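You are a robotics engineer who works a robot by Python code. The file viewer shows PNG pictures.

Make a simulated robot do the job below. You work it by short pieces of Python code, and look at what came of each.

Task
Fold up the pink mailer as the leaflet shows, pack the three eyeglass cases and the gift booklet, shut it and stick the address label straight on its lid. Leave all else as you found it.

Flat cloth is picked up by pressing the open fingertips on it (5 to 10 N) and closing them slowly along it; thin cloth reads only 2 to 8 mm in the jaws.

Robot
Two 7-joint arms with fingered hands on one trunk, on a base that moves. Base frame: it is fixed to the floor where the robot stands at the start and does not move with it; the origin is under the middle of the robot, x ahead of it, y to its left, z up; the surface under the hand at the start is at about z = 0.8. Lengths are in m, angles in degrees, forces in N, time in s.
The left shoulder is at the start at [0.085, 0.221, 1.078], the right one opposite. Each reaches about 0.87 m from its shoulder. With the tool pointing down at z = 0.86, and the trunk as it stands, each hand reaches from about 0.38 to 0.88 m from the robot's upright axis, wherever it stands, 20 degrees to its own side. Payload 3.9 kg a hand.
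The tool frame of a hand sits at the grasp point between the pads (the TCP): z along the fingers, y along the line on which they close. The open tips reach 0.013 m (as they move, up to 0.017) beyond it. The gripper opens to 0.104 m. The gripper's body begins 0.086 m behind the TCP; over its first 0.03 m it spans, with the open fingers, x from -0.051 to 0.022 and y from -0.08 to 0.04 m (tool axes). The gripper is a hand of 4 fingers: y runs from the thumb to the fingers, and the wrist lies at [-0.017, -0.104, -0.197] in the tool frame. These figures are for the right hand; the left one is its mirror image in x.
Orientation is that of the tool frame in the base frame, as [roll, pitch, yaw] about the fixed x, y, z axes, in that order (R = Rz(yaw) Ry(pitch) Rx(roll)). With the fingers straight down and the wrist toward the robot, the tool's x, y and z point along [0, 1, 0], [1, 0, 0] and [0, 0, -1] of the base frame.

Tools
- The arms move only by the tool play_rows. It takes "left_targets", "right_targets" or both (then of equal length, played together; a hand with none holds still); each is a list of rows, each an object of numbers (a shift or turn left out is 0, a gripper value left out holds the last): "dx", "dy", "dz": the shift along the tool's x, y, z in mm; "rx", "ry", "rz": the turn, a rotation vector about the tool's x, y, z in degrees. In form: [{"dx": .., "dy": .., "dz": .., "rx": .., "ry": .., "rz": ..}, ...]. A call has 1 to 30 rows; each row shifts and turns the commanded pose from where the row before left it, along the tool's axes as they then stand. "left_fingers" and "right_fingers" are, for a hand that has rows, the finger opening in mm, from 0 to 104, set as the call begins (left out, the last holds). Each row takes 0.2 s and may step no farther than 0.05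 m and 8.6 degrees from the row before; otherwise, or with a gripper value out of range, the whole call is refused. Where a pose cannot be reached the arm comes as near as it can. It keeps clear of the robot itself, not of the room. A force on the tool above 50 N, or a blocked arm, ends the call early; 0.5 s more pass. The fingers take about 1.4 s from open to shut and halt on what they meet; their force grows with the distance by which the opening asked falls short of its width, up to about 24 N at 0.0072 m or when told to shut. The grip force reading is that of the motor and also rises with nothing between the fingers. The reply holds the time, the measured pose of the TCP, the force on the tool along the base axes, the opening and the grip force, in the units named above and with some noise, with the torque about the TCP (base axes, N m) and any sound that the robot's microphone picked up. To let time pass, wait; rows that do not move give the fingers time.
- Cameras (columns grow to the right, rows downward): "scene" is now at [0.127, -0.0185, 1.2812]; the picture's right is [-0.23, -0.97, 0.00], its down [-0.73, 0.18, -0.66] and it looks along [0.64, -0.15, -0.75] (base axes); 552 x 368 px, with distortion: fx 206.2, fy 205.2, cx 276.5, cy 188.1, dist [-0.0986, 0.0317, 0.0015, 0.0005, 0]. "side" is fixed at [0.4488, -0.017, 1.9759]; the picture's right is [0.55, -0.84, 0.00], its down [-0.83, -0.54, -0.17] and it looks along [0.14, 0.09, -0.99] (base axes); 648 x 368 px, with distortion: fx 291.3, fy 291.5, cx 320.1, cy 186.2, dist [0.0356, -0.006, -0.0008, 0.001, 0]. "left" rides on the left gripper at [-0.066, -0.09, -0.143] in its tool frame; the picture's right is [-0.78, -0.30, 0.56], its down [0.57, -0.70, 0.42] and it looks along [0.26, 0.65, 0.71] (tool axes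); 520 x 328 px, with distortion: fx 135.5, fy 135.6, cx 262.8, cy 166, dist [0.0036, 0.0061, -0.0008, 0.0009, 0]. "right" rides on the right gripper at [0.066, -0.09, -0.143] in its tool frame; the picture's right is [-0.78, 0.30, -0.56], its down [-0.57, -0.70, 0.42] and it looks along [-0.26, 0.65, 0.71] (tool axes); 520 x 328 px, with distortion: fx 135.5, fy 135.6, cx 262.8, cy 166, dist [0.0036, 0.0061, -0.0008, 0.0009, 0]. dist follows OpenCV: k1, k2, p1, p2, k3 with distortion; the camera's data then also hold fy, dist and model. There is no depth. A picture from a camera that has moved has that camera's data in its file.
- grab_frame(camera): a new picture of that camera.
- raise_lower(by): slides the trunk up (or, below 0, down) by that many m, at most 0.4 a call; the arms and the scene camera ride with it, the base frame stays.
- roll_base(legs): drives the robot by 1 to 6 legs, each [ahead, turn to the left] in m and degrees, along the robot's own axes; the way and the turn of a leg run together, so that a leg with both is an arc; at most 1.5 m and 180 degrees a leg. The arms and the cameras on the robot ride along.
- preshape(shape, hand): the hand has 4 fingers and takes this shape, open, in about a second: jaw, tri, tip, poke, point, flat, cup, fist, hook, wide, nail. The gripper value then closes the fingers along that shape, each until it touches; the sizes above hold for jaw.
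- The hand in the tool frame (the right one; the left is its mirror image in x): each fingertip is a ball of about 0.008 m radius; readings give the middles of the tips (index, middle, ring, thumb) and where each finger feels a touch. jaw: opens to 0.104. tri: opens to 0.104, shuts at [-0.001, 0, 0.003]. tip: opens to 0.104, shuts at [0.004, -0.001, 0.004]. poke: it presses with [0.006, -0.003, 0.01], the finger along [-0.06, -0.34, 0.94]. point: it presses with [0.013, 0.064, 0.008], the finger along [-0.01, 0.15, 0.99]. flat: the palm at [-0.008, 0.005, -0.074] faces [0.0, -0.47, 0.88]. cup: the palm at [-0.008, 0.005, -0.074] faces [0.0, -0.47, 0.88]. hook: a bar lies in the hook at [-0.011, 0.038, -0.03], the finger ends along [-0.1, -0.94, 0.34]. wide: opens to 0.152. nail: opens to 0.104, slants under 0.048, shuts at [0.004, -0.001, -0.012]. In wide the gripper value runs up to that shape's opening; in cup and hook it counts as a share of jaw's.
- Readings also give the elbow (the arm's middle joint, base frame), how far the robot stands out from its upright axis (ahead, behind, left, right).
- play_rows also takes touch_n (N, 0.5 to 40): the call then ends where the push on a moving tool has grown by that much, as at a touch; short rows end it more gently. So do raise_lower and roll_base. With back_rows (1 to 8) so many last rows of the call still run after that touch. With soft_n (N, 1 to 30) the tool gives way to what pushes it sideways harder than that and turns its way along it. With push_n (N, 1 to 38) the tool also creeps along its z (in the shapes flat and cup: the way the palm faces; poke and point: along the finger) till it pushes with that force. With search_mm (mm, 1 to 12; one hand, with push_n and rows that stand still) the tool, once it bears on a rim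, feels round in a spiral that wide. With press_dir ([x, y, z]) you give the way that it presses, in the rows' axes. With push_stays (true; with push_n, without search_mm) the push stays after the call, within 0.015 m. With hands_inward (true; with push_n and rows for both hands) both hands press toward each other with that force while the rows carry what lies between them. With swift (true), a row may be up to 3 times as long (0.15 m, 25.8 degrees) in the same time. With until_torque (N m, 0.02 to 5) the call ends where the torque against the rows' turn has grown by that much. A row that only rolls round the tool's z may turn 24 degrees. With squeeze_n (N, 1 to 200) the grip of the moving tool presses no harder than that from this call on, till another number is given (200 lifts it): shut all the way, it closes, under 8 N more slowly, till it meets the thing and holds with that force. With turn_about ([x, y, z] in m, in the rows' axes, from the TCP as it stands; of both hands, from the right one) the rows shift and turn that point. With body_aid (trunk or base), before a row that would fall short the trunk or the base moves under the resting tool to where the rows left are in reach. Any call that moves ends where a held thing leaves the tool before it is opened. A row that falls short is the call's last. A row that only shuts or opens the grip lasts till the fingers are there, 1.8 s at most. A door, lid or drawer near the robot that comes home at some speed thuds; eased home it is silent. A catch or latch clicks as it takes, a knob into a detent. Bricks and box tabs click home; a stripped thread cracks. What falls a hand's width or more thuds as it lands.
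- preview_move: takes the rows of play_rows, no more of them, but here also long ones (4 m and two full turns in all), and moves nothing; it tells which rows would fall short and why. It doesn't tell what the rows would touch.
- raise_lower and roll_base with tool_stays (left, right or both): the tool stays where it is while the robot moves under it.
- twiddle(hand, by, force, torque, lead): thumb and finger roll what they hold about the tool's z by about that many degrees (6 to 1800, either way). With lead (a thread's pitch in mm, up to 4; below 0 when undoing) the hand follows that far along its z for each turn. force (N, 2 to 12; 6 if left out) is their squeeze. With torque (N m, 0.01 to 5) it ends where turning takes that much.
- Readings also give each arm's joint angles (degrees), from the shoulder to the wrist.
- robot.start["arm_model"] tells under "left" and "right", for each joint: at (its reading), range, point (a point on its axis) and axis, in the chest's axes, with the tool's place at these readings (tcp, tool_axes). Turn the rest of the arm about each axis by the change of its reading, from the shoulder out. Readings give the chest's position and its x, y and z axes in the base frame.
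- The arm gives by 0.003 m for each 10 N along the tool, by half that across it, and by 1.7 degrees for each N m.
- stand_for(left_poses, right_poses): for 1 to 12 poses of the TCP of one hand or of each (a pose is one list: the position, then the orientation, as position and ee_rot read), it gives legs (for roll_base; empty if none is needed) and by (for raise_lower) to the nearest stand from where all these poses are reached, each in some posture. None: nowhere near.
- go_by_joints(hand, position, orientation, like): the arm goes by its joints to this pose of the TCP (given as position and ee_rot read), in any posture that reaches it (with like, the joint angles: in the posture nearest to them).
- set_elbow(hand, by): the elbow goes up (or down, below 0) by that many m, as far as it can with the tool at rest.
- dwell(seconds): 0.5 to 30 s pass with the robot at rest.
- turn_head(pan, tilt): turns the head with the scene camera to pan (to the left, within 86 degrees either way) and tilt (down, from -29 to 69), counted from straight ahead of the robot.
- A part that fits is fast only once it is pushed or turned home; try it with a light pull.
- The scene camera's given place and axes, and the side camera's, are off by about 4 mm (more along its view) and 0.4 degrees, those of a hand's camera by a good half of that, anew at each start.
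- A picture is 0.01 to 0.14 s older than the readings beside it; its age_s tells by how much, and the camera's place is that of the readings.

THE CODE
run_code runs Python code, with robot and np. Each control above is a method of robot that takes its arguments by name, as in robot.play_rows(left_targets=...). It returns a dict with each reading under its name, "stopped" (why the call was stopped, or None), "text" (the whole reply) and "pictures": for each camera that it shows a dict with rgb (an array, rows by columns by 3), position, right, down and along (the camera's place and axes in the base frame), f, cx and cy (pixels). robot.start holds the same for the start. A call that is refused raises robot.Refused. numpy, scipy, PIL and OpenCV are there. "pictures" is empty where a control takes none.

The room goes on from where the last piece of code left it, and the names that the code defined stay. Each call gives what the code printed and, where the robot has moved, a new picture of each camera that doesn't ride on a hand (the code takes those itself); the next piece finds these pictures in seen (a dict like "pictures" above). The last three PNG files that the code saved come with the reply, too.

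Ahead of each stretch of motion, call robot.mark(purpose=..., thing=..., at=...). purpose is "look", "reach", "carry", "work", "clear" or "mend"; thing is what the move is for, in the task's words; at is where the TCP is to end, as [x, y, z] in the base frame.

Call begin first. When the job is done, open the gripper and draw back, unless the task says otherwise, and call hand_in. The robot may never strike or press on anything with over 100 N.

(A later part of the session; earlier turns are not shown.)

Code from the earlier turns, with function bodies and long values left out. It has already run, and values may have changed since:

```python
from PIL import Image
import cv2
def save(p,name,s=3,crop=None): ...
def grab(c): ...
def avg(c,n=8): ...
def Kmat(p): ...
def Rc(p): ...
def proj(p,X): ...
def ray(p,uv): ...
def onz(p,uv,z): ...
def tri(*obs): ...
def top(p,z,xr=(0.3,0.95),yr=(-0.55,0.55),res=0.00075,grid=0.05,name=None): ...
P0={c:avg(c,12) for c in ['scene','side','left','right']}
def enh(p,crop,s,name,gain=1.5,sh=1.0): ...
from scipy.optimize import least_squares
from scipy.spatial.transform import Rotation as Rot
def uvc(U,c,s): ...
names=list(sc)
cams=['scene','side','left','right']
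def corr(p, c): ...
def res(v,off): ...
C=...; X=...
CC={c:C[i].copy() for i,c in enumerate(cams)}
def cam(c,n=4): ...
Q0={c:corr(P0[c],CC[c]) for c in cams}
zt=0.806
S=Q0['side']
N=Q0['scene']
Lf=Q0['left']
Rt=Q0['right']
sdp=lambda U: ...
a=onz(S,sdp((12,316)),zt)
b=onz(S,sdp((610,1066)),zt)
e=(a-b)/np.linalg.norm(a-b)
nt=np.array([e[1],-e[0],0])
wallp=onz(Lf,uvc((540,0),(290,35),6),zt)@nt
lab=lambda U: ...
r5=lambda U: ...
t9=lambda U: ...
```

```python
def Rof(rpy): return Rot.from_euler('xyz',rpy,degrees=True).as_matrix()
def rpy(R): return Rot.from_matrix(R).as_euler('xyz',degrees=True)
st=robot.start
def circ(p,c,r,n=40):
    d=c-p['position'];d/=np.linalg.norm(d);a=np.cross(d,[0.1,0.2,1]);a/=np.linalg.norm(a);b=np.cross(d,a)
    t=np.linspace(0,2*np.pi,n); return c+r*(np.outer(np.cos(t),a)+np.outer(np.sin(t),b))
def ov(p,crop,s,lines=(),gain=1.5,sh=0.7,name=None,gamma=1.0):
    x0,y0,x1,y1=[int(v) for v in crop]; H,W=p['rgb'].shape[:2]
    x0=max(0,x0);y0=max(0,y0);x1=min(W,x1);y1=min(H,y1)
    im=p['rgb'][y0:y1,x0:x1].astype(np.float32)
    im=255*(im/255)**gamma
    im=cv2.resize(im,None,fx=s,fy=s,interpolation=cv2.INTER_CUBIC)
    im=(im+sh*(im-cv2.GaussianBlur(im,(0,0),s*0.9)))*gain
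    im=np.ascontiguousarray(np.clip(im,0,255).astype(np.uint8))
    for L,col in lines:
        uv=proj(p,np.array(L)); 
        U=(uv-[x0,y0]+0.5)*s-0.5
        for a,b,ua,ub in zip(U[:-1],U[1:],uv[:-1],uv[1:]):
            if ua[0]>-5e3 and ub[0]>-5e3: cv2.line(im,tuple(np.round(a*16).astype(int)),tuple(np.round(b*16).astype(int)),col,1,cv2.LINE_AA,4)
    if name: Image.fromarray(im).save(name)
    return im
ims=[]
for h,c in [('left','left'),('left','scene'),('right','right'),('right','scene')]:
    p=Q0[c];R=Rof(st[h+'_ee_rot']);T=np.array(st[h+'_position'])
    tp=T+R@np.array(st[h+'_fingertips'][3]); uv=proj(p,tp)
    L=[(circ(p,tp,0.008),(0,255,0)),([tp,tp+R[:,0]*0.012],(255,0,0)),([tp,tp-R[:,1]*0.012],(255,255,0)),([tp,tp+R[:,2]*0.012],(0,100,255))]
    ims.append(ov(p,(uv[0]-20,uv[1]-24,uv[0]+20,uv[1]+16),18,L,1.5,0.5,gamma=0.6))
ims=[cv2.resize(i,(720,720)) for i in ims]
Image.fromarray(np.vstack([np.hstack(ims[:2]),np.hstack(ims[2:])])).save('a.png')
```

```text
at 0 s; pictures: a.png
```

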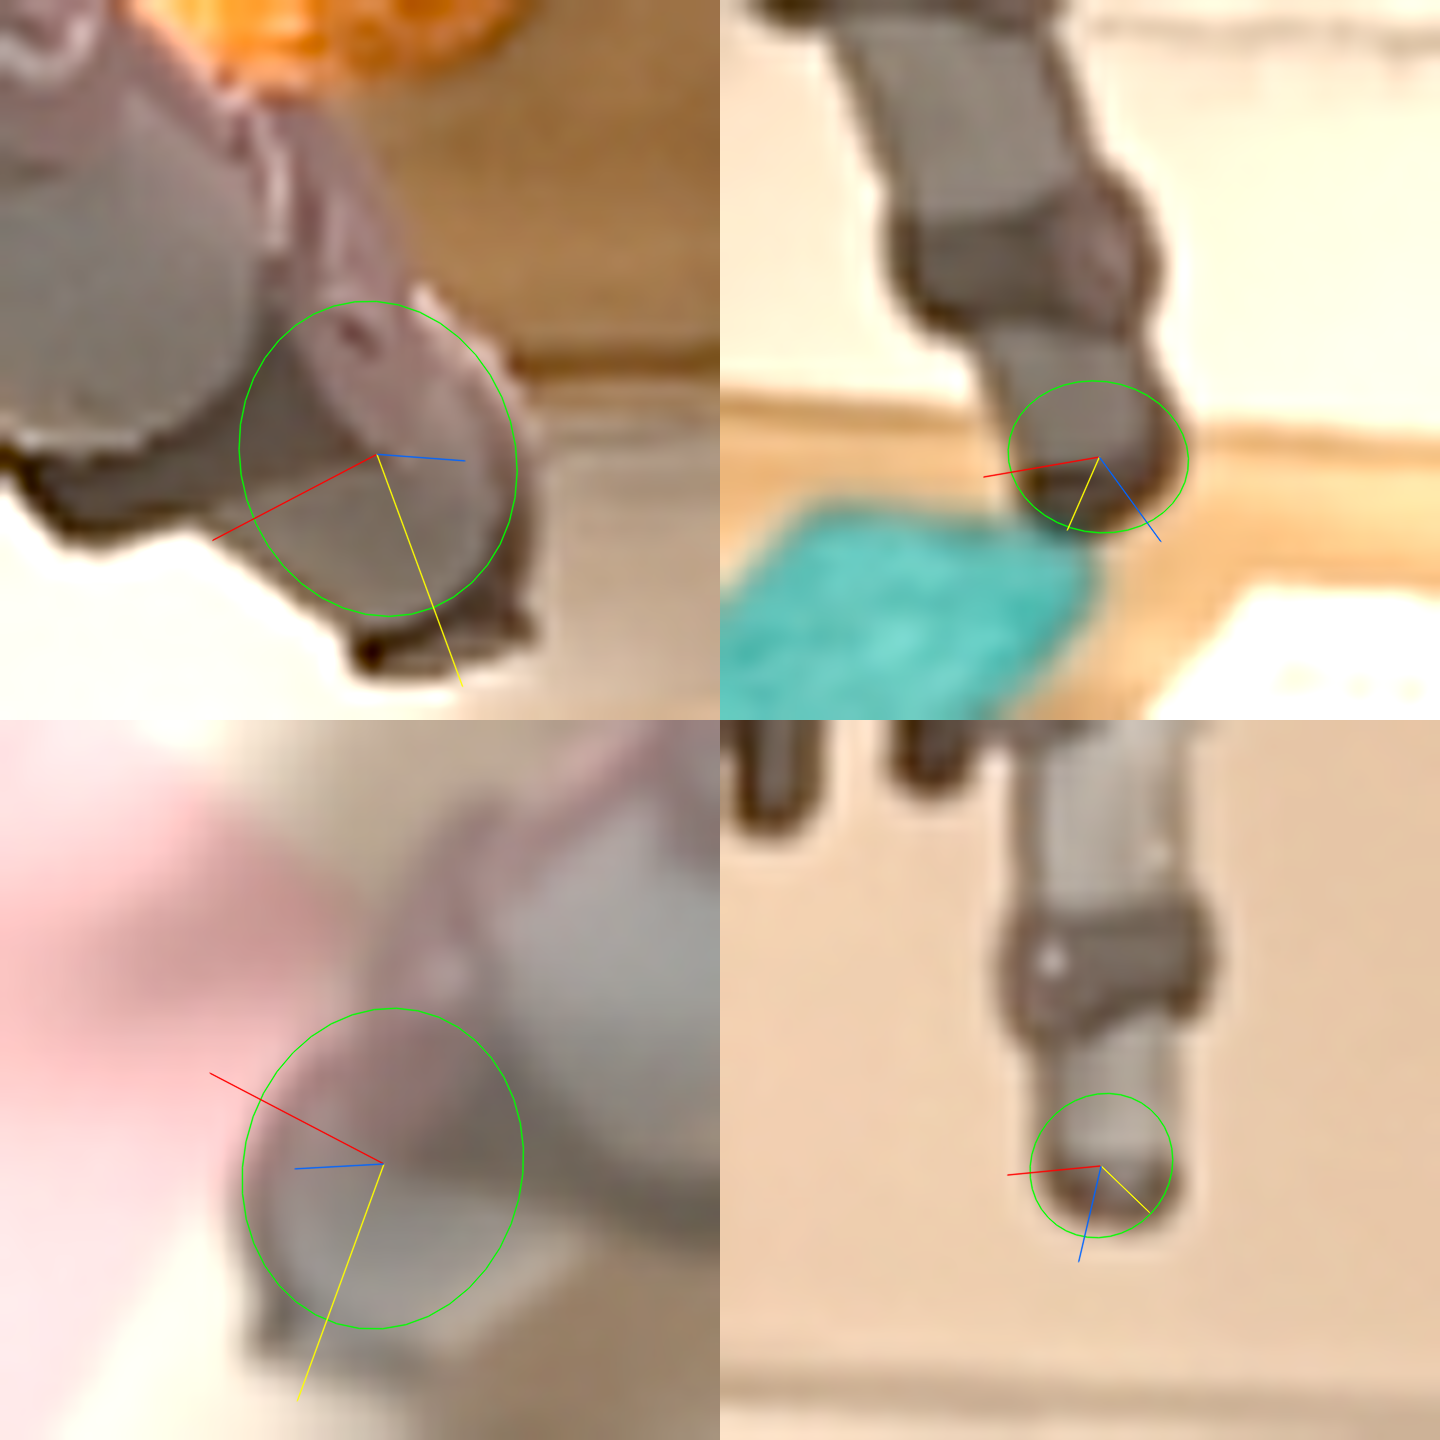

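```python
from scipy.spatial.transform import Slerp
from scipy.interpolate import PchipInterpolator, CubicSpline
def Rx(a): return Rot.from_euler('x',a,degrees=True).as_matrix()
def Ry(a): return Rot.from_euler('y',a,degrees=True).as_matrix()
def Rz(a): return Rot.from_euler('z',a,degrees=True).as_matrix()
RD=np.array([[0,1,0],[1,0,0],[0,0,-1.]]).T
Pp=dict(zip(names,X))
class Box: pass
B=Box(); B.c=np.mean([Pp[k] for k in('BL','BR','FL','FR')],0); B.c[2]=0.808
vv=Pp['BL']-Pp['BR']+Pp['FL']-Pp['FR']+Pp['iLf']-Pp['iRf']; B.yaw=np.degrees(np.arctan2(-vv[0],vv[1]))
def W(u,v=None,w=None):
    q=np.array(u,float) if v is None else np.array([u,v,w],float)
    return B.c+q@Rz(B.yaw).T
def toB(p): return (np.array(p)-B.c)@Rz(B.yaw)
print(B.c,B.yaw)
for k in names: print(k,toB(Pp[k])*1000)
def ori(yaw=0,tilt=0,roll=0):
    # tool y heading = box yaw+yaw; tilt>0: fingers point toward that heading; roll>0: fingers point to the left of it
    return Rz(B.yaw+yaw)@Rx(roll)@Ry(-tilt)@RD
AM=robot.start['arm_model']
def fk(h,q,chest=None):
    m=AM[h];R=np.eye(3);t=np.zeros(3);pts=[]
    for i in range(7):
        p=R@np.array(m['point'][i])+t;a=R@np.array(m['axis'][i]);pts.append(p)
        Q=Rot.from_rotvec(a/np.linalg.norm(a)*np.radians(q[i]-m['at'][i])).as_matrix()
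        R=Q@R;t=Q@(t-p)+p
    tcp=R@np.array(m['tcp'])+t;Rt_=R@np.array(m['tool_axes']).T
    cp,cR=chest if chest is not None else (np.array(last['chest position']),np.array(last['chest axes']).T)
    return cp+cR@tcp,cR@Rt_,np.array(pts)@cR.T+cp
def ik(h,p,R,q0,chest=None,wc=0.002):
    rg=np.array(AM[h]['range']);mid=rg.mean(1);hw=(rg[:,1]-rg[:,0])/2
    def f(q):
        t,Q,_=fk(h,q,chest)
        return np.r_[(t-p)*10,Rot.from_matrix(Q@R.T).as_rotvec()*2,wc*((q-mid)/hw)**3*3,wc*0.01*(q-q0)]
    s=least_squares(f,np.clip(q0,rg[:,0]+.1,rg[:,1]-.1),bounds=(rg[:,0],rg[:,1]))
    return s.x,np.linalg.norm(s.fun[:6])
last=robot.start
cmd={h:(np.array(last[h+'_position']),Rof(last[h+'_ee_rot'])) for h in('left','right')}
def meas(h): return np.array(last[h+'_position']),Rof(last[h+'_ee_rot'])
def sync(h): cmd[h]=meas(h)
for dz in (0,0.1,0.2):
    ch=(np.array(last['chest position'])+[0,0,dz],np.eye(3))
    print('dz',dz)
    for h,p,R in [('left',W(0.02,0,0.012),ori(-80)),('left',W(0.02,0,0.012),ori(-45)),('right',W(-0.22,-0.03,0.02),ori(0,-14)),('right',W(-0.1,-0.03,0.06),ori(0,15)),('right',W(0.23,-0.24,0.02),ori(90,-14)),('right',W(0,-0.34,0.02),ori(90,-14)),('right',W(0,-0.12,0.04),ori(90,0)),('left',W(0,0.34,0.02),ori(-90,-14))]:
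        q,e=ik(h,p,R,np.array(last[h+'_joint angles']),ch); print(h,np.round(q),round(e,4),fk(h,q,ch)[2][3])
```

```text
[ 0.5556 -0.0813  0.808 ] -9.517615774165144
BL [ 79.4576 120.4083   0.5501]
BR [  79.5032 -119.7828    1.1971]
FR [ -79.2186 -119.9701    2.3449]
FL [-79.7423 119.3447   1.6988]
sLb [ 41.6122 115.8036   0.6183]
sLf [-42.1299 115.7336   0.9908]
sRb [  40.7975 -115.8529    1.0346]
sRf [ -42.8429 -116.1307    0.9814]
iLb [ 72.3579 269.3085   2.0204]
iLf [-71.9637 271.2072  -2.155 ]
iRf [ -72.5329 -271.5686   -1.0914]
hL [151.7382 111.2067   2.1959]
hR [ 153.0479 -111.9851    0.1376]
wL [275.3641 173.3879   2.4149]
wR [ 274.9599 -174.1055    1.4411]
tL [303.6833 108.7883  -0.5577]
tR [ 304.8731 -108.1718    0.819 ]
fL [-149.6244  118.3676   -0.3434]
fR [-149.852  -119.4656    0.9868]
dz 0
left [ 63.  27. -53.  86.  84. -68. -29.] 0.0 [0.3548 0.2794 0.9806]
left [ 59.  32. -59. 100.  55. -63.  20.] 0.0 [0.3429 0.3056 0.9697]
right [  97.   66.  -93.  139. -109.   76.  -74.] 0.0 [ 0.3041 -0.3975  1.1754]
right [ 109.   63. -102.  137. -132.   81.  -65.] 0.0 [ 0.3028 -0.375   1.2165]
right [  84.   31. -147.    2. -164.  -81.  -98.] 0.4712 [ 0.3727 -0.2833  1.0561]
right [ 117.   90. -147.  114. -132.   19. -172.] 1.6481 [ 0.1921 -0.4656  1.2052]
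right [ 123.   58. -147.   91. -164.  -47. -102.] 0.2915 [ 0.2946 -0.3499  1.2562]
left [ 63.  60. -55.  81. 104. -84. -67.] 0.0 [0.3024 0.4149 1.0504]
dz 0.1
left [ 55.  21. -55.  78.  78. -63. -37.] 0.0 [0.3354 0.2622 1.0342]
left [ 49.  26. -61.  92.  46. -56.  15.] 0.0 [0.3151 0.2894 1.0131]
right [  85.   56. -100.  133. -127.   74.  -67.] 0.0 [ 0.3337 -0.3774  1.2104]
right [ 104.   47. -115.  130. -145.   80.  -49.] 0.0 [ 0.3502 -0.317   1.2813]
right [  78.   28. -147.    6. -164.  -70. -102.] 0.5113 [ 0.3673 -0.2811  1.1222]
right [  92.   63. -147.   61. -164.  -63. -124.] 0.6889 [ 0.3042 -0.4104  1.2359]
right [ 114.   51. -147.   90. -163.  -37. -107.] 0.0 [ 0.3273 -0.3324  1.32  ]
left [ 53.  52. -52.  76.  95. -79. -72.] 0.0 [0.3009 0.3983 1.0943]
dz 0.2
left [ 51.  13. -57.  62.  77. -56. -49.] 0.0 [0.3197 0.2268 1.1056]
left [ 43.  19. -64.  77.  42. -45.   9.] 0.0 [0.2934 0.2634 1.0795]
right [  70.   48. -103.  122. -142.   71.  -66.] 0.0 [ 0.3359 -0.3651  1.2315]
right [  96.   31. -124.  118. -153.   78.  -36.] 0.0 [ 0.3782 -0.2582  1.3194]
right [  72.   25. -147.    8. -164.  -57. -105.] 0.6709 [ 0.3577 -0.275   1.1859]
right [  86.   57. -147.   64. -164.  -47. -127.] 0.3119 [ 0.3209 -0.3958  1.3029]
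right [  98.   43. -145.   78. -154.  -35. -118.] 0.0 [ 0.3601 -0.317   1.342 ]
left [ 47.  40. -49.  61.  86. -75. -81.] 0.0 [0.3024 0.3584 1.1414]
at 0 s; pictures: none, as the robot has not moved
```

```python
qn=np.array([55,32,-55,100,55,-63,20.])
for dz in (0,0.1,0.15,0.2):
    ch=(np.array(last['chest position'])+[0,0,dz],np.eye(3))
    print('dz',dz)
    for h,p,R in [('right',W(-0.22,-0.03,0.02),ori(0,-14)),('right',W(-0.1,-0.03,0.06),ori(0,15)),('right',W(0.23,-0.24,0.02),ori(90,-14)),('right',W(0.25,-0.15,0.04),ori(90,30)),('right',W(0.04,-0.15,0.18),Rz(B.yaw)@Ry(-90)@Rz(-B.yaw)@ori(90,30)),('right',W(0,-0.34,0.02),ori(90,-14)),('right',W(0,-0.12,0.04),ori(90,0)),('right',W(0,-0.15,0.04),ori(0,0)),('right',np.array([0.37,-0.42,0.88]),ori(-8,80))]:
        q,e=ik(h,p,R,qn,ch); print(h,np.round(q),round(e,4),fk(h,q,ch)[2][3])
```

```text
dz 0
right [  40.   44.  -57.  144.   44. -115.   96.] 0.4143 [ 0.2689 -0.3844  0.9226]
right [ -0.   0. -42. 136. -38. -95.  33.] 0.0 [ 0.091  -0.2038  0.7834]
right [ 78.  36. -50.  21.  91. -82. -84.] 0.2996 [ 0.3697 -0.2997  1.07  ]
right [ 69.  33.  -4.  20.  90. -84. -90.] 0.5371 [ 0.3606 -0.3158  1.0389]
right [ -3.  76. -11. 112.  -8.  35. -13.] 0.0 [ 0.0907 -0.5028  0.9965]
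right [ 31.  89. -31. 100. 111. -77. -64.] 0.0 [ 0.1577 -0.5028  1.0799]
right [ 40.  70. -33. 110. 104. -71. -41.] 0.0 [ 0.224  -0.4695  1.0178]
right [ 31.  75. -40. 133.  40. -78.  74.] 0.0 [ 0.1882 -0.486   1.0159]
right [-49.  -3.   8. 131.   3.  31.   7.] 0.0 [-0.1294 -0.1897  0.8576]
dz 0.1
right [ -19.    1.  -47.  134.  -29. -101.   37.] 0.0 [-0.0071 -0.2047  0.8927]
right [ -9.  13. -44. 129. -37. -79.  49.] 0.0 [ 0.0445 -0.267   0.8867]
right [ 70.  33. -51.  21.  91. -72. -87.] 0.3934 [ 0.3637 -0.298   1.1254]
right [ 62.  30.  -4.  20.  90. -77. -97.] 0.6928 [ 0.352  -0.3113  1.0988]
right [  0.  75. -28. 108.   6.  37. -36.] 0.0 [ 0.098  -0.499   1.0854]
right [ 25.  79. -34.  96. 102. -71. -67.] 0.0 [ 0.165  -0.4963  1.1268]
right [ 32.  63. -37. 105.  95. -65. -47.] 0.0 [ 0.2178 -0.4573  1.0718]
right [ 17.  61. -41. 125.  22. -74.  69.] 0.0 [ 0.1648 -0.4617  1.0331]
right [-28.  74. -39. 101. -94. -93. 157.] 0.0 [-0.0011 -0.4921  1.0868]
dz 0.15
right [-19.  10. -47. 129. -23. -93.  46.] 0.0 [-0.0075 -0.2492  0.9435]
right [ -9.  19. -46. 123. -37. -74.  59.] 0.0 [ 0.0425 -0.2977  0.9433]
right [ 66.  32. -51.  21.  91. -67. -88.] 0.4777 [ 0.3584 -0.2964  1.1537]
right [  58.   28.   -5.   20.   90.  -73. -100.] 0.8037 [ 0.3462 -0.3081  1.13  ]
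right [  4.  74. -38. 104.  11.  39. -45.] 0.0 [ 0.1089 -0.4946  1.1256]
right [ 23.  74. -36.  91.  98. -68. -70.] 0.0 [ 0.1704 -0.4879  1.1483]
right [ 30.  58. -39. 101.  92. -62. -51.] 0.0 [ 0.2161 -0.4464  1.0983]
right [ 13.  55. -41. 119.  14. -70.  67.] 0.0 [ 0.1511 -0.4446  1.051 ]
right [-23.  66. -43.  90. -98. -93. 160.] 0.0 [ 0.0029 -0.4761  1.0956]
dz 0.2
right [-15.  20. -50. 124. -18. -87.  57.] 0.0 [ 0.0101 -0.2965  0.9978]
right [ -7.  24. -49. 116. -37. -69.  69.] 0.0 [ 0.051  -0.3222  1.0003]
right [ 62.  30. -52.  21.  91. -61. -89.] 0.5879 [ 0.3517 -0.2942  1.1826]
right [  55.   27.   -6.   20.   90.  -68. -103.] 0.9365 [ 0.3397 -0.3042  1.1622]
right [  7.  70. -45.  98.  13.  42. -51.] 0.0 [ 0.1198 -0.4855  1.1567]
right [ 22.  67. -38.  85.  94. -66. -73.] 0.0 [ 0.1771 -0.4751  1.1688]
right [ 28.  53. -41.  95.  89. -60. -55.] 0.0 [ 0.2154 -0.4314  1.1245]
right [ 10.  49. -42. 111.   8. -64.  66.] 0.0 [ 0.1394 -0.4256  1.075 ]
right [ -18.   58.  -48.   78. -100.  -94.  164.] 0.0 [ 0.0136 -0.4559  1.1078]
at 0 s; pictures: none, as the robot has not moved
```

```python
def PO(p,R): return [float(x) for x in np.r_[p,rpy(R)]]
def atTip(tipW,R,off): return np.array(tipW)-R@np.array(off)
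PT={'right':np.array([0.013,0.0628,0.0]),'left':np.array([-0.013,0.0628,0.0])}
def tp(h,uvw,R,off=None): return (atTip(W(uvw),R,PT[h] if off is None else off),R)
hold=PO(W(0.02,0,0.012),ori(-70))
for v,yw in [(-0.04,0),(-0.09,0),(-0.09,20)]:
    rp=[PO(*tp('right',(-0.17,v,0.05),ori(yw,-14))),PO(*tp('right',(-0.16,v,0.006),ori(yw,-14))),PO(*tp('right',(-0.05,v,0.06),ori(yw,10)))]
    r=robot.stand_for(left_poses=[hold],right_poses=rp); print(v,yw,r['text'] if 'text' in r else r)
for yw in (45,70,90):
    rp=[PO(*tp('right',(0.23,-0.19,0.006),ori(yw,-14)))]
    r=robot.stand_for(right_poses=rp); print(yw,r['text'] if 'text' in r else r)
    rp=[PO(*tp('left',(0.23,0.19,0.006),ori(-yw,-14)))]
    r=robot.stand_for(left_poses=rp); print(yw,r['text'] if 'text' in r else r)
```

```text
-0.04 0 legs: [[0.0, -90.0], [0.075, 0.0], [0.0, 90.0]]
by: 0.0
-0.09 0 legs: [[0.0, -90.0], [0.075, 0.0], [0.0, 90.0]]
by: 0.0
-0.09 20 legs: [[0.0, -90.0], [0.075, 0.0], [0.0, 90.0]]
by: 0.0
45 legs: [[0.15, 0.0]]
by: 0.0
45 legs: [[0.225, 0.0]]
by: 0.0
70 legs: [[0.0, -26.6], [0.1677, 0.0], [0.0, 26.6]]
by: 0.0
70 legs: [[0.225, 0.0]]
by: 0.0
90 legs: [[0.225, 0.0]]
by: 0.0
90 legs: [[0.3, 0.0]]
by: 0.0
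at 0 s; pictures: scene, side
```

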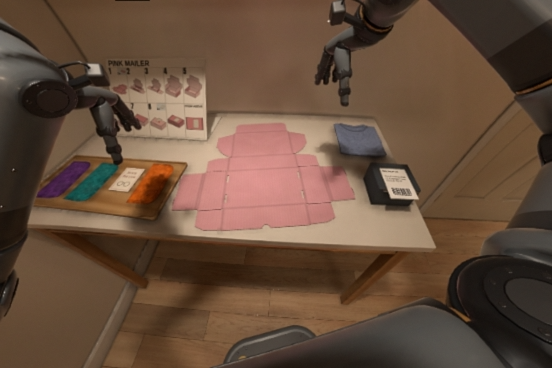

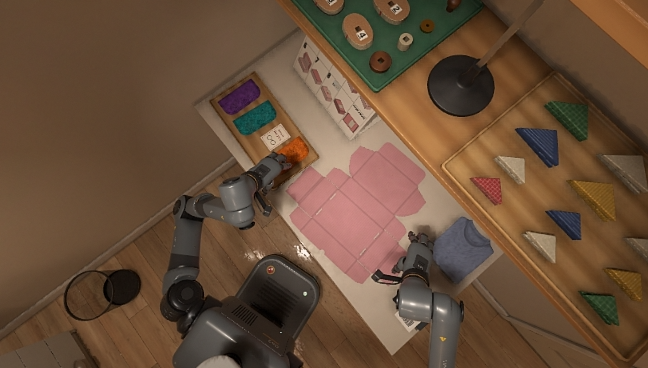

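```python
def sf(**k):
    r=robot.stand_for(**k); return r['text'].replace('\n',' ')
for yw in (-30,-45,-70,-90): print('hold',yw,sf(left_poses=[PO(W(0.02,0,0.012),ori(yw))]))
for v,yw in [(0,0),(-0.04,0),(-0.09,0),(-0.09,20)]:
    print(v,yw,[sf(right_poses=[PO(*tp('right',q,ori(yw,t)))]) for q,t in [((-0.17,v,0.05),-14),((-0.16,v,0.006),-14),((-0.05,v,0.06),10)]])
print('side',sf(right_poses=[PO(*tp('right',(0,-0.28,0.006),ori(90,-14)))]),sf(left_poses=[PO(*tp('left',(-0.04,0.28,0.006),ori(-90,-14)))]))
for h in AM:
    P_=np.array(AM[h]['point']); print(np.linalg.norm(np.diff(P_,axis=0),axis=1))
```

```text
hold -30 legs: [] by: 0.0
hold -45 legs: [] by: 0.0
hold -70 legs: [[0.075, 0.0]] by: 0.0
hold -90 legs: [[0.075, 0.0]] by: 0.0
0 0 ['legs: [] by: 0.0', 'legs: [] by: 0.0', 'legs: [] by: 0.0']
-0.04 0 ['legs: [] by: 0.0', 'legs: [] by: 0.0', 'legs: [] by: 0.0']
-0.09 0 ['legs: [] by: -0.1', 'legs: [] by: 0.1', 'legs: [] by: 0.0']
-0.09 20 ['legs: [] by: -0.1', 'legs: [] by: 0.1', 'legs: [] by: 0.0']
side legs: [] by: 0.0 legs: [[0.075, 0.0]] by: 0.0
[0.0695 0.0868 0.2046 0.1131 0.2398 0.055 ]
[0.0695 0.0868 0.2046 0.1131 0.2398 0.055 ]
at 0 s; pictures: scene, side
```

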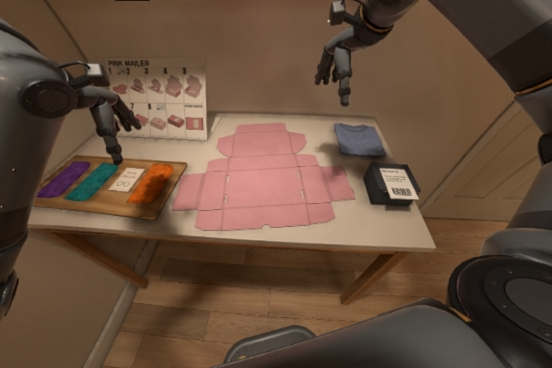

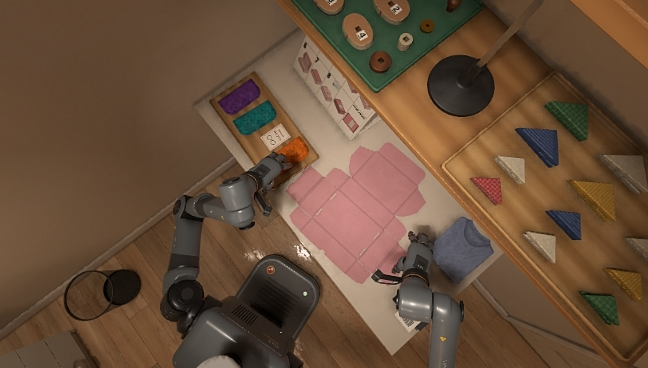

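```python
def dense(start,vias,n=40):
    P_=[start[0]]+[np.array(v[0],float) for v in vias];R_=[start[1]]+[v[1] for v in vias]
    d=[max(np.linalg.norm(P_[i+1]-P_[i])/0.045,np.degrees(Rot.from_matrix(R_[i].T@R_[i+1]).magnitude())/8.0,1e-3) for i in range(len(vias))]
    s=np.r_[0,np.cumsum(d)]
    fp=PchipInterpolator(s,np.array(P_)) if len(P_)>2 else (lambda t:P_[0]+np.multiply.outer(np.asarray(t)/s[-1],P_[1]-P_[0]))
    fr=Slerp(s,Rot.from_matrix(np.array(R_)))
    return s,fp,fr
def ease(n):
    if n<=2: return np.arange(1,n+1)/n
    w=np.ones(n); w[0]=0.5; w[-1]=0.45
    if n>=6: w[0]=0.35;w[1]=0.75;w[-2]=0.7;w[-1]=0.3
    return np.cumsum(w)/w.sum()
def path(h,vias,speed=0.8,n=None,start=None):
    start=cmd[h] if start is None else start
    s,fp,fr=dense(start,vias)
    m=n or max(1,int(np.ceil(s[-1]/speed)))
    while True:
        t=np.clip(ease(m)*s[-1],0,s[-1]); ps=[(p,R) for p,R in zip(fp(t),fr(t).as_matrix())]
        al=[start]+ps
        ok=all(np.linalg.norm(b[0]-a[0])<=0.049*min(1,speed*1.15) and np.degrees(Rot.from_matrix(a[1].T@b[1]).magnitude())<=8.5*min(1,speed*1.3) for a,b in zip(al[:-1],al[1:]))
        if ok or n: return ps
        m+=1
def torows(start,ps):
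    rows=[];p,R=start
    for q,Q in ps:
        d=R.T@(q-p)*1000;r=np.degrees(Rot.from_matrix(R.T@Q).as_rotvec())
        rows.append(dict(zip(['dx','dy','dz','rx','ry','rz'],[float(round(x,4)) for x in np.r_[d,r]])));p,R=q,Q
    return rows
def show(r,hs=('left','right')):
    print('t',r.get('t'),'stopped',r['stopped'])
    for h in hs:
        p,R=meas(h)
        print(' ',h,'B',np.round(toB(p)*1000,1),'err',np.round((p-cmd[h][0])@Rz(B.yaw)*1000,1),'ang',round(np.degrees(Rot.from_matrix(R.T@cmd[h][1]).magnitude()),1),'F',np.round(np.array(last[h+'_force'])@Rz(B.yaw),1),'M',np.round(np.array(last[h+'_moment'])@Rz(B.yaw),2),'w',last[h+'_grip_width'],'gf',last[h+'_gripper_force'],'q',np.round(last[h+'_joint angles']))
    std=set(robot.start.keys())
    for l in r['text'].split('\n'):
        if l.split(':')[0] not in std: print('  >',l)
def upd(r):
    global last
    last={**last,**r}; return r
def play(L=None,R=None,lf=None,rf=None,quiet=False,**kw):
    a={}; n=max(len(L or []),len(R or []))
    P_={'left':L,'right':R}
    for h,f in(('left',lf),('right',rf)):
        ps=P_[h]
        if ps:
            ps=list(ps)+[ps[-1]]*(n-len(ps));P_[h]=ps
            a[h+'_targets']=torows(cmd[h],ps)
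            if f is not None: a[h+'_fingers']=float(f)
    r=upd(robot.play_rows(**a,**kw))
    for h in P_:
        if P_[h]: cmd[h]=P_[h][-1]
    if not quiet: show(r)
    if r['stopped']:
        for h in P_:
            if P_[h]: sync(h)
    return r
def prev(L=None,R=None):
    a={}
    n=max(len(L or []),len(R or []))
    for h,ps in(('left',L),('right',R)):
        if ps: a[h+'_targets']=torows(cmd[h],list(ps)+[ps[-1]]*(n-len(ps)))
    r=robot.preview_move(**a); print(r['text']); return r
def mark(p,t,at): robot.mark(purpose=p,thing=t,at=[float(round(x,4)) for x in at])
for yw in(-45,-70,-90):
    ps=path('left',[(W(0.02,0.02,0.08),ori(yw)),(W(0.02,0.0,0.012),ori(yw))]);print(len(ps));prev(L=ps)
```

```text
13
every row is in reach
left fingertips at the last pose, as now bent (base frame): [[0.6, -0.14, 0.818], [0.619, -0.127, 0.817], [0.638, -0.113, 0.821], [0.54, -0.036, 0.82]]
15
every row is in reach
left fingertips at the last pose, as now bent (base frame): [[0.575, -0.145, 0.818], [0.597, -0.142, 0.817], [0.621, -0.137, 0.821], [0.565, -0.026, 0.82]]
18
every row is in reach
left fingertips at the last pose, as now bent (base frame): [[0.554, -0.141, 0.818], [0.577, -0.146, 0.817], [0.6, -0.15, 0.821], [0.585, -0.025, 0.82]]
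at 0 s; pictures: scene, side
```

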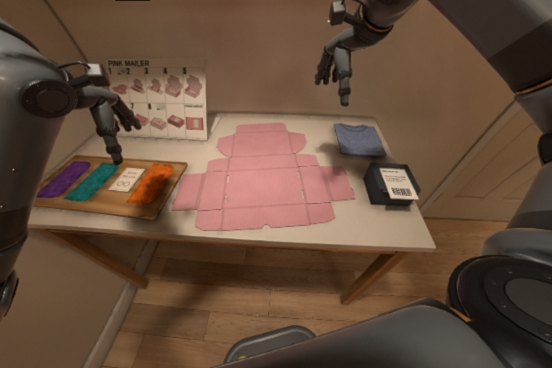

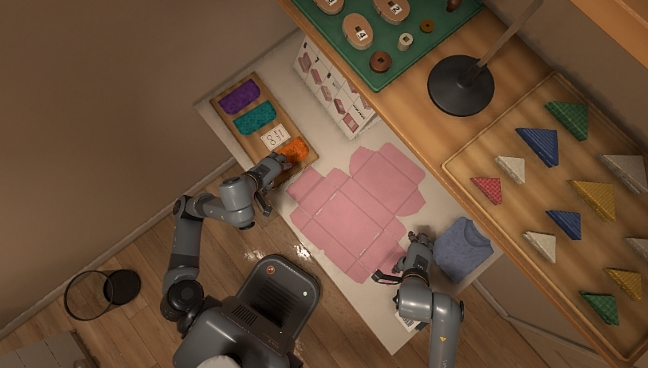

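```python
ch=(np.array(last['chest position'])+[0,0,0.15],np.eye(3))
q0,e=ik('right',*cmd['right'],np.array(last['right_joint angles']),ch);print(q0,e)
pT,RT=tp('right',(-0.175,-0.04,0.08),ori(0,-14))
for seed in (qn,np.array([20,50,-50,130,20,-90,60.])):
    q1,e=ik('right',pT,RT,seed,ch,wc=0.002);print(q1,e,fk('right',q1,ch)[2][3])
for t in np.linspace(0,1,11):
    p,R,pts=fk('right',q0+(q1-q0)*t,ch); print(round(t,1),p,'n',round(p@nt,3),'z',R[:,2],'wrist',pts[5],'elbow',pts[3])
```

```text
[  70.4687   93.8291  -61.2273  111.1609  -99.2884   61.2098 -139.4836] 7.748323152928203e-06
[ -25.2807   -2.4648  -47.0857  139.7298  -34.1863 -101.9352   29.5439] 3.059371860752752e-05 [-0.0324 -0.1833  0.9527]
[ -25.0798   -2.1738  -47.0967  139.7792  -33.97   -102.0786   29.8243] 3.07081030841623e-05 [-0.0317 -0.1849  0.9522]
0.0 [ 0.5509 -0.2524  1.0931] n 0.601 z [-0.      0.0017 -1.    ] wrist [ 0.4465 -0.2697  1.2896] elbow [ 0.1822 -0.4872  1.3007]
0.1 [ 0.525  -0.1123  1.0511] n 0.534 z [-0.0949  0.4851 -0.8693] wrist [ 0.439  -0.2231  1.2247] elbow [ 0.2157 -0.4805  1.2577]
0.2 [0.4822 0.0003 1.0592] n 0.46 z [-0.1908  0.8646 -0.4648] wrist [ 0.4166 -0.1812  1.1713] elbow [ 0.2352 -0.4697  1.2042]
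0.3 [0.4532 0.0659 1.1037] n 0.412 z [-0.1251  0.9871  0.1001] wrist [ 0.3853 -0.1447  1.1325] elbow [ 0.2387 -0.4539  1.1451]
0.4 [0.4537 0.0787 1.1528] n 0.409 z [0.162  0.7995 0.5784] wrist [ 0.3513 -0.1147  1.109 ] elbow [ 0.2257 -0.4326  1.0858]
0.5 [0.4765 0.0482 1.1734] n 0.44 z [0.5651 0.3813 0.7316] wrist [ 0.3197 -0.092   1.099 ] elbow [ 0.1976 -0.4051  1.0316]
0.6 [ 0.4993 -0.0049  1.1491] n 0.478 z [ 0.8728 -0.089   0.4799] wrist [ 0.2942 -0.0774  1.0991] elbow [ 0.1573 -0.3713  0.987 ]
0.7 [ 0.4983 -0.0578  1.0863] n 0.493 z [ 0.9068 -0.4188 -0.0477] wrist [ 0.2764 -0.0713  1.105 ] elbow [ 0.1091 -0.3314  0.9556]
0.8 [ 0.4623 -0.093   1.0083] n 0.469 z [ 0.6366 -0.4898 -0.5957] wrist [ 0.2659 -0.0738  1.1124] elbow [ 0.0581 -0.286   0.9393]
0.9 [ 0.3958 -0.1041  0.9412] n 0.409 z [ 0.1896 -0.3035 -0.9338] wrist [ 0.2608 -0.0844  1.1179] elbow [ 0.0095 -0.2366  0.9386]
1.0 [ 0.3142 -0.0945  0.9032] n 0.328 z [-0.2386  0.04   -0.9703] wrist [ 0.2584 -0.1023  1.1191] elbow [-0.0317 -0.1849  0.9522]
at 0 s; pictures: none, as the robot has not moved
```

```python
def ik2(h,p,R,q0,chest):
    rg=np.array(AM[h]['range']);mid=rg.mean(1);hw=(rg[:,1]-rg[:,0])/2;sg=1 if h=='left' else -1
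    def f(q):
        t,Q,pts=fk(h,q,chest);el=(pts[3]-chest[0])@chest[1]
        return np.r_[(t-p)*10,Rot.from_matrix(Q@R.T).as_rotvec()*2,0.01*((q-mid)/hw)**3,0.2*max(0,0.36-sg*el[1])]
    s=least_squares(f,np.clip(q0,rg[:,0]+.1,rg[:,1]-.1),bounds=(rg[:,0],rg[:,1]))
    return s.x,np.linalg.norm(s.fun[:6])
def chs(x,hd,dz): return (np.array([x*np.cos(np.radians(hd)),x*np.sin(np.radians(hd)),1.0727+dz]),Rz(hd))
for x,hd,dz in [(0,0,0.1),(0,0,0.2),(0,-9.5,0.15),(-0.06,-9.5,0.1),(0.08,-9.5,0.1)]:
    ch=chs(x,hd,dz);print(x,hd,dz)
    for h,(p,R) in [('right',tp('right',(-0.16,-0.09,0.006),ori(35,-14))),('right',tp('right',(-0.16,-0.09,0.006),ori(0,-14))),('left',(W(0.02,0.04,0.012),ori(-60))),('right',tp('right',(0.23,-0.18,0.006),ori(55,-14))),('right',tp('right',(-0.03,-0.28,0.006),ori(55,-14))),('right',(W(0,-0.12,0.04),ori(90)))]:
        q,e=ik2(h,p,R,qn,ch);print('  ',h,np.round(q),round(e,3),(fk(h,q,ch)[2][3]-ch[0])@ch[1])
```

```text
0 0 0.1
   right [-23.   4. -21. 144.   2. -99. -11.] 0.005 [-0.0212 -0.2295 -0.2769]
   right [ -21.   18.  -39.  144.  -15. -100.   41.] 0.002 [-0.019  -0.2933 -0.2686]
   left [ 63.  38. -75.  91.  75. -43.  -5.] 0.0 [ 0.343   0.3254 -0.0811]
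   right [ 69.  34. -55.  22.  92. -66. -52.] 0.019 [ 0.3601 -0.3028 -0.0503]
   right [ -4.  88. -15. 115.  90. -53. -25.] 0.0 [ 0.0896 -0.5122 -0.0192]
   right [ 34.  64. -39. 105.  97. -63. -47.] 0.0 [ 0.2193 -0.4588 -0.0933]
0 0 0.2
   right [ -9.  60. -45. 135.  17. -62.  37.] 0.0 [ 0.0518 -0.4642 -0.1611]
   right [-20.  33. -43. 132. -10. -81.  57.] 0.0 [-0.014  -0.3595 -0.2434]
   left [ 57.  29. -78.  77.  74. -35. -13.] 0.0 [ 0.332   0.2946 -0.1288]
   right [ 61.  30. -55.  21.  91. -54. -55.] 0.222 [ 0.348  -0.2961 -0.0945]
   right [  5.  79. -34. 106.  82. -45. -27.] 0.0 [ 0.1099 -0.5031 -0.0674]
   right [ 29.  54. -42.  94.  89. -59. -55.] 0.0 [ 0.2164 -0.4321 -0.145 ]
0 -9.5 0.15
   right [ -6.  39. -39. 136.  19. -81.  17.] 0.0 [ 0.0613 -0.3904 -0.2373]
   right [ -5.  32. -51. 135.  -4. -92.  56.] 0.0 [ 0.0594 -0.3586 -0.2568]
   left [ 41.  42. -57.  95.  62. -48.  -8.] 0.0 [ 0.2749  0.3719 -0.1539]
   right [ 70.  22. -61.  21.  91. -55. -51.] 0.326 [ 0.3664 -0.2435 -0.0707]
   right [ 25.  75. -45. 106.  82. -54. -25.] 0.0 [ 0.1718 -0.488  -0.0704]
   right [ 44.  48. -51.  91.  92. -63. -53.] 0.0 [ 0.2798 -0.3932 -0.1234]
-0.06 -9.5 0.1
   right [ 22.  59. -49. 135.  41. -74.  35.] 0.0 [ 0.1796 -0.4533 -0.1428]
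   right [ 32.  56. -65. 137.  27. -88.  82.] 0.0 [ 0.2184 -0.4337 -0.141 ]
   left [ 59.  43. -67.  85.  79. -45. -12.] 0.0 [ 0.326   0.3562 -0.0859]
   right [ 74.  23. -62.  21.  91. -52. -49.] 0.647 [ 0.3726 -0.2407 -0.0482]
   right [ 40.  72. -49.  96.  89. -60. -28.] 0.0 [ 0.2173 -0.4724 -0.0549]
   right [ 55.  42. -50.  77.  98. -70. -57.] 0.0 [ 0.3192 -0.3602 -0.0956]
0.08 -9.5 0.1
   right [-45. -23. -40. 144. -24. -93. -40.] 0.03 [-0.076  -0.0773 -0.2099]
   right [-40.   4. -53. 144. -36. -90.  24.] 0.006 [-0.1058 -0.2035 -0.2358]
   left [ 34.  52. -54. 118.  54. -54.   5.] 0.0 [ 0.2358  0.4181 -0.1456]
   right [ 62.  44. -61.  63.  87. -63. -30.] 0.0 [ 0.3313 -0.3583 -0.0674]
   right [ -1.  85. -19. 126.  82. -55. -20.] 0.0 [ 0.0955 -0.5103 -0.0355]
   right [ 39.  62. -49. 116.  92. -60. -40.] 0.0 [ 0.2365 -0.4473 -0.0949]
at 0 s; pictures: none, as the robot has not moved
```

```python
mark('reach','pink mailer',W(0.02,0.04,0.012))
r=upd(robot.roll_base(legs=[[-0.04,-9.5]])); sync('left');sync('right')
r=upd(robot.raise_lower(by=0.14,tool_stays='both')); sync('left');sync('right');show(r)
print(last['robot x, y, heading'],last['chest position'],last['chest axes'],last['head pan, tilt'])
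r=upd(robot.turn_head(pan=0,tilt=48))
ch=(np.array(last['chest position']),np.array(last['chest axes']).T)
pT,RT=tp('right',(-0.18,-0.08,0.075),ori(15,-14))
q1,e=ik2('right',pT,RT,qn,ch);print(q1,e)
q0=np.array(last['right_joint angles'])
for t in np.linspace(0,1,11):
    p,R,pts=fk('right',q0+(q1-q0)*t,ch); print(round(t,1),p,'n',round(p@nt,3),'z',R[:,2],'wrist',pts[5],'elbow',pts[3])
print(meas('left')[0])
```

```text
t 4.3 stopped None
  left B [-67.6 190.7 237.8] err [0. 0. 0.] ang 0.0 F [-0.1  0.6  0.3] M [0.02 0.   0.01] w 0.1036 gf 0.1 q [ 26.  48. -19. 132.  37. -98.  48.]
  right B [ -50.8 -267.7  282.8] err [0. 0. 0.] ang 0.0 F [ 0.5 -0.1  0.3] M [-0.    0.01 -0.01] w 0.1037 gf 0.1 q [  51.   88.  -36.  110. -104.   70. -142.]
[-0.039, 0.0033, -9.5] [-0.0404, 0.0027, 1.2128] [[0.9862, -0.1658, 0.0], [0.1658, 0.9862, 0.0001], [0.0, -0.0001, 1.0]] [-13.6, 48.7]
[   4.2735   32.2623  -42.8338  141.9262   12.6946 -101.747    41.8175] 8.729344353580461e-05
0.0 [ 0.4613 -0.3381  1.0939] n 0.542 z [ 0.0018  0.0005 -1.    ] wrist [ 0.3552 -0.3375  1.2903] elbow [ 0.064  -0.5129  1.2486]
0.1 [ 0.4649 -0.2097  1.0934] n 0.506 z [ 0.0465  0.5407 -0.8399] wrist [ 0.3503 -0.3087  1.2572] elbow [ 0.077  -0.5114  1.219 ]
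0.2 [ 0.457  -0.1168  1.1372] n 0.471 z [ 0.0611  0.9213 -0.384 ] wrist [ 0.3416 -0.2837  1.2301] elbow [ 0.0857 -0.5072  1.1873]
0.3 [ 0.4573 -0.0787  1.1991] n 0.46 z [0.1626 0.9667 0.1972] wrist [ 0.3311 -0.2625  1.208 ] elbow [ 0.09   -0.5001  1.1544]
0.4 [ 0.4743 -0.093   1.2436] n 0.48 z [0.3959 0.666  0.6322] wrist [ 0.3201 -0.245   1.1895] elbow [ 0.0899 -0.4902  1.1212]
0.5 [ 0.5001 -0.1383  1.2435] n 0.519 z [0.6855 0.1765 0.7063] wrist [ 0.3093 -0.2305  1.1735] elbow [ 0.0855 -0.4774  1.0885]
0.6 [ 0.517  -0.1859  1.1926] n 0.549 z [ 0.8798 -0.2705  0.3907] wrist [ 0.2987 -0.2179  1.159 ] elbow [ 0.0771 -0.4615  1.0572]
0.7 [ 0.5079 -0.213   1.1068] n 0.548 z [ 0.8537 -0.4992 -0.148 ] wrist [ 0.2882 -0.2065  1.1455] elbow [ 0.065  -0.4428  1.028 ]
0.8 [ 0.4653 -0.2108  1.0137] n 0.507 z [ 0.5891 -0.4697 -0.6576] wrist [ 0.2775 -0.1952  1.1331] elbow [ 0.0499 -0.4213  1.0017]
0.9 [ 0.3936 -0.1849  0.9393] n 0.431 z [ 0.1787 -0.2666 -0.9471] wrist [ 0.266  -0.1835  1.1224] elbow [ 0.0322 -0.3972  0.9788]
1.0 [ 0.3055 -0.1492  0.8982] n 0.336 z [-0.2408 -0.0231 -0.9703] wrist [ 0.2536 -0.1711  1.1141] elbow [ 0.0128 -0.3707  0.9598]
[0.5203 0.118  1.0468]
at 5 s; pictures: scene, side
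```

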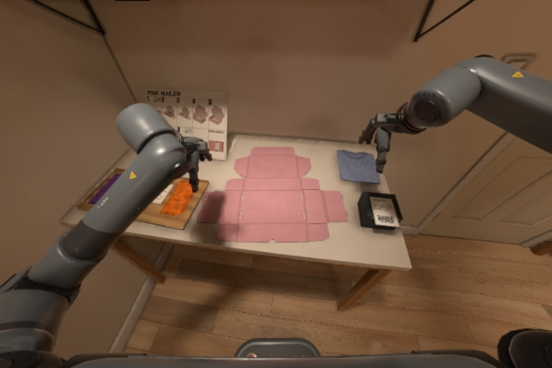

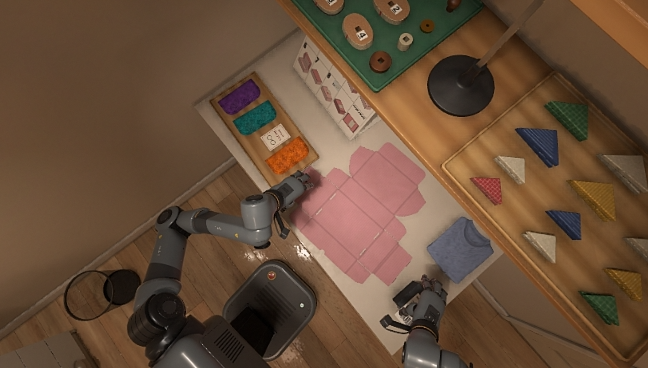

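```python
P1={c:cam(c,8) for c in cams}
pT,RT=tp('right',(-0.172,-0.08,0.055),ori(15,-14))
q1,e=ik2('right',pT,RT,qn,ch);print(q1,e)
mark('reach','pink mailer',pT)
r=upd(robot.preshape(shape='point',hand='right')); print(last['right_fingertips'])
r=upd(robot.go_by_joints(hand='right',position=[float(x) for x in pT],orientation=[float(x) for x in rpy(RT)],like=[float(x) for x in q1]))
cmd['right']=(pT,RT);show(r); print(last['right_fingertips'],last['right_elbow'],last['chest position'])
```

```text
[  3.3727  32.296  -43.1693 138.6792  11.7367 -97.945   40.9062] 7.020542357243588e-05
[[0.0129, 0.0649, -0.0011], [-0.0105, -0.0074, -0.0497], [-0.0292, -0.0111, -0.0551], [0.0214, 0.0343, -0.0277]]
t 11.2 stopped None
  left B [-67.8 190.8 238.9] err [-0.2  0.1  1.1] ang 0.0 F [0.4 0.1 0. ] M [-0.02 -0.01  0.01] w 0.1036 gf 0.1 q [ 26.  48. -19. 132.  37. -98.  48.]
  right B [-227.6 -108.1   69.1] err [-0.1  0.2 -1.1] ang 0.3 F [ 0.3 -0.7  0.1] M [-0.02  0.01 -0.01] w 0.0 gf 0.0 q [  3.  31. -43. 139.  11. -98.  40.]
[[0.0129, 0.0627, -0.0001], [-0.011, -0.0078, -0.0562], [-0.0296, -0.0102, -0.0609], [0.0194, 0.0303, -0.0264]] [0.0034, -0.367, 0.9553] [-0.0398, 0.0028, 1.213]
at 11 s; pictures: scene, side
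```

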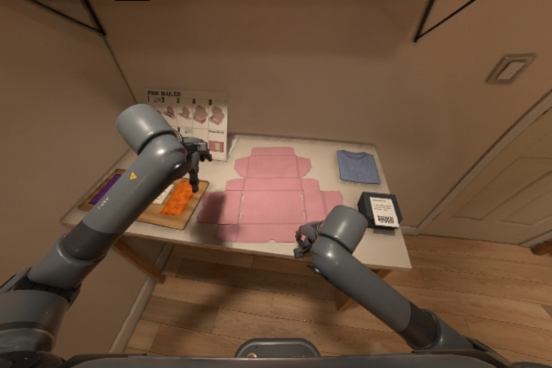

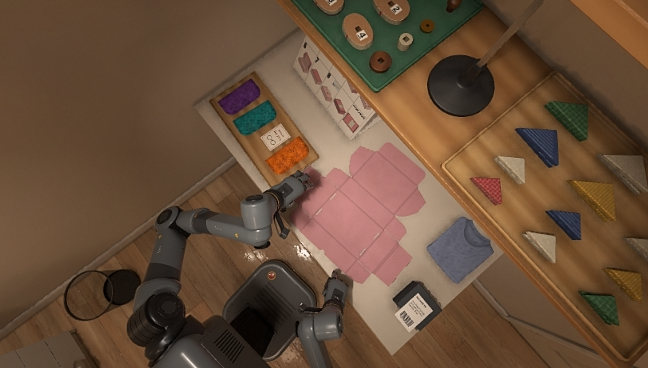

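```python
RH=ori(-65,1.5)
mark('reach','pink mailer',W(0.02,0.035,0.012))
r=play(L=path('left',[(W(0.01,0.06,0.09),ori(-55,1.5)),(W(0.02,0.035,0.022),RH)]))
r=play(L=path('left',[(W(0.02,0.035,0.002),RH)],n=6),touch_n=3)
print(last['left_fingertips'])
def tipsB(h):
    p,R=meas(h); return toB(p+np.array(last[h+'_fingertips'])@R.T)*1000
print(tipsB('left'))
pl=cam('left');pr=cam('right')
ov(pl,(0,0,520,328),3,name='a.png');ov(pr,(0,0,520,328),3,name='b.png');
```

```text
t 13.9 stopped None
  left B [20.9 35.3 24.1] err [0.9 0.3 2.1] ang 0.2 F [-0.4 -0.2 -0.3] M [-0.    0.03 -0.01] w 0.1036 gf 0.1 q [ 39.  30. -41.  84.  64. -60. -26.]
  right B [-227.4 -108.3   69.3] err [ 0.1  0.  -0.9] ang 0.3 F [ 1.1 -1.2 -0.1] M [-0.01 -0.03  0.01] w 0.0 gf 0.0 q [  3.  31. -43. 139.  11. -98.  40.]
  > left joints allow a turn about the tool's z of: [60.0, -160.0]
t 15.8 stopped stopped in row 6 (left hand): the force on the tool changed by as much as was asked; the commanded pose now lies on the row's line, as far along as the tool got
  left B [19.1 34.6  6.1] err [-0.9 -0.4  4.1] ang 0.3 F [-0.5  0.7  1.3] M [ 0.01 -0.01  0.  ] w 0.1039 gf 0.0 q [ 39.  29. -42.  82.  64. -58. -28.]
  right B [-227.5 -108.3   69.2] err [-0. -0. -1.] ang 0.3 F [ 0.3 -0.  -0.5] M [ 0.03  0.   -0.05] w 0.0 gf 0.1 q [  3.  31. -43. 139.  11. -98.  40.]
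  > left_touch: [-, [0.0097, 0.063, 0.0126], -, -]
  > left joints allow a turn about the tool's z of: [50.0, -160.0]
  > stopped in row 6 (left hand): the force on the tool changed by as much as was asked; the commanded pose now lies on the row's line, as far along as the tool got
[[-0.0124, 0.0589, 0.0033], [0.0109, 0.0605, 0.0042], [0.0352, 0.06, 0.0], [-0.0004, -0.0596, 0.0009]]
[[ 32.925  -24.0356   4.1155]
 [ 54.7107 -15.6114   3.2927]
 [ 76.4536  -4.7609   7.5227]
 [ -6.5201  88.3745   3.8474]]
at 16 s; pictures: scene, side, a.png, b.png
```

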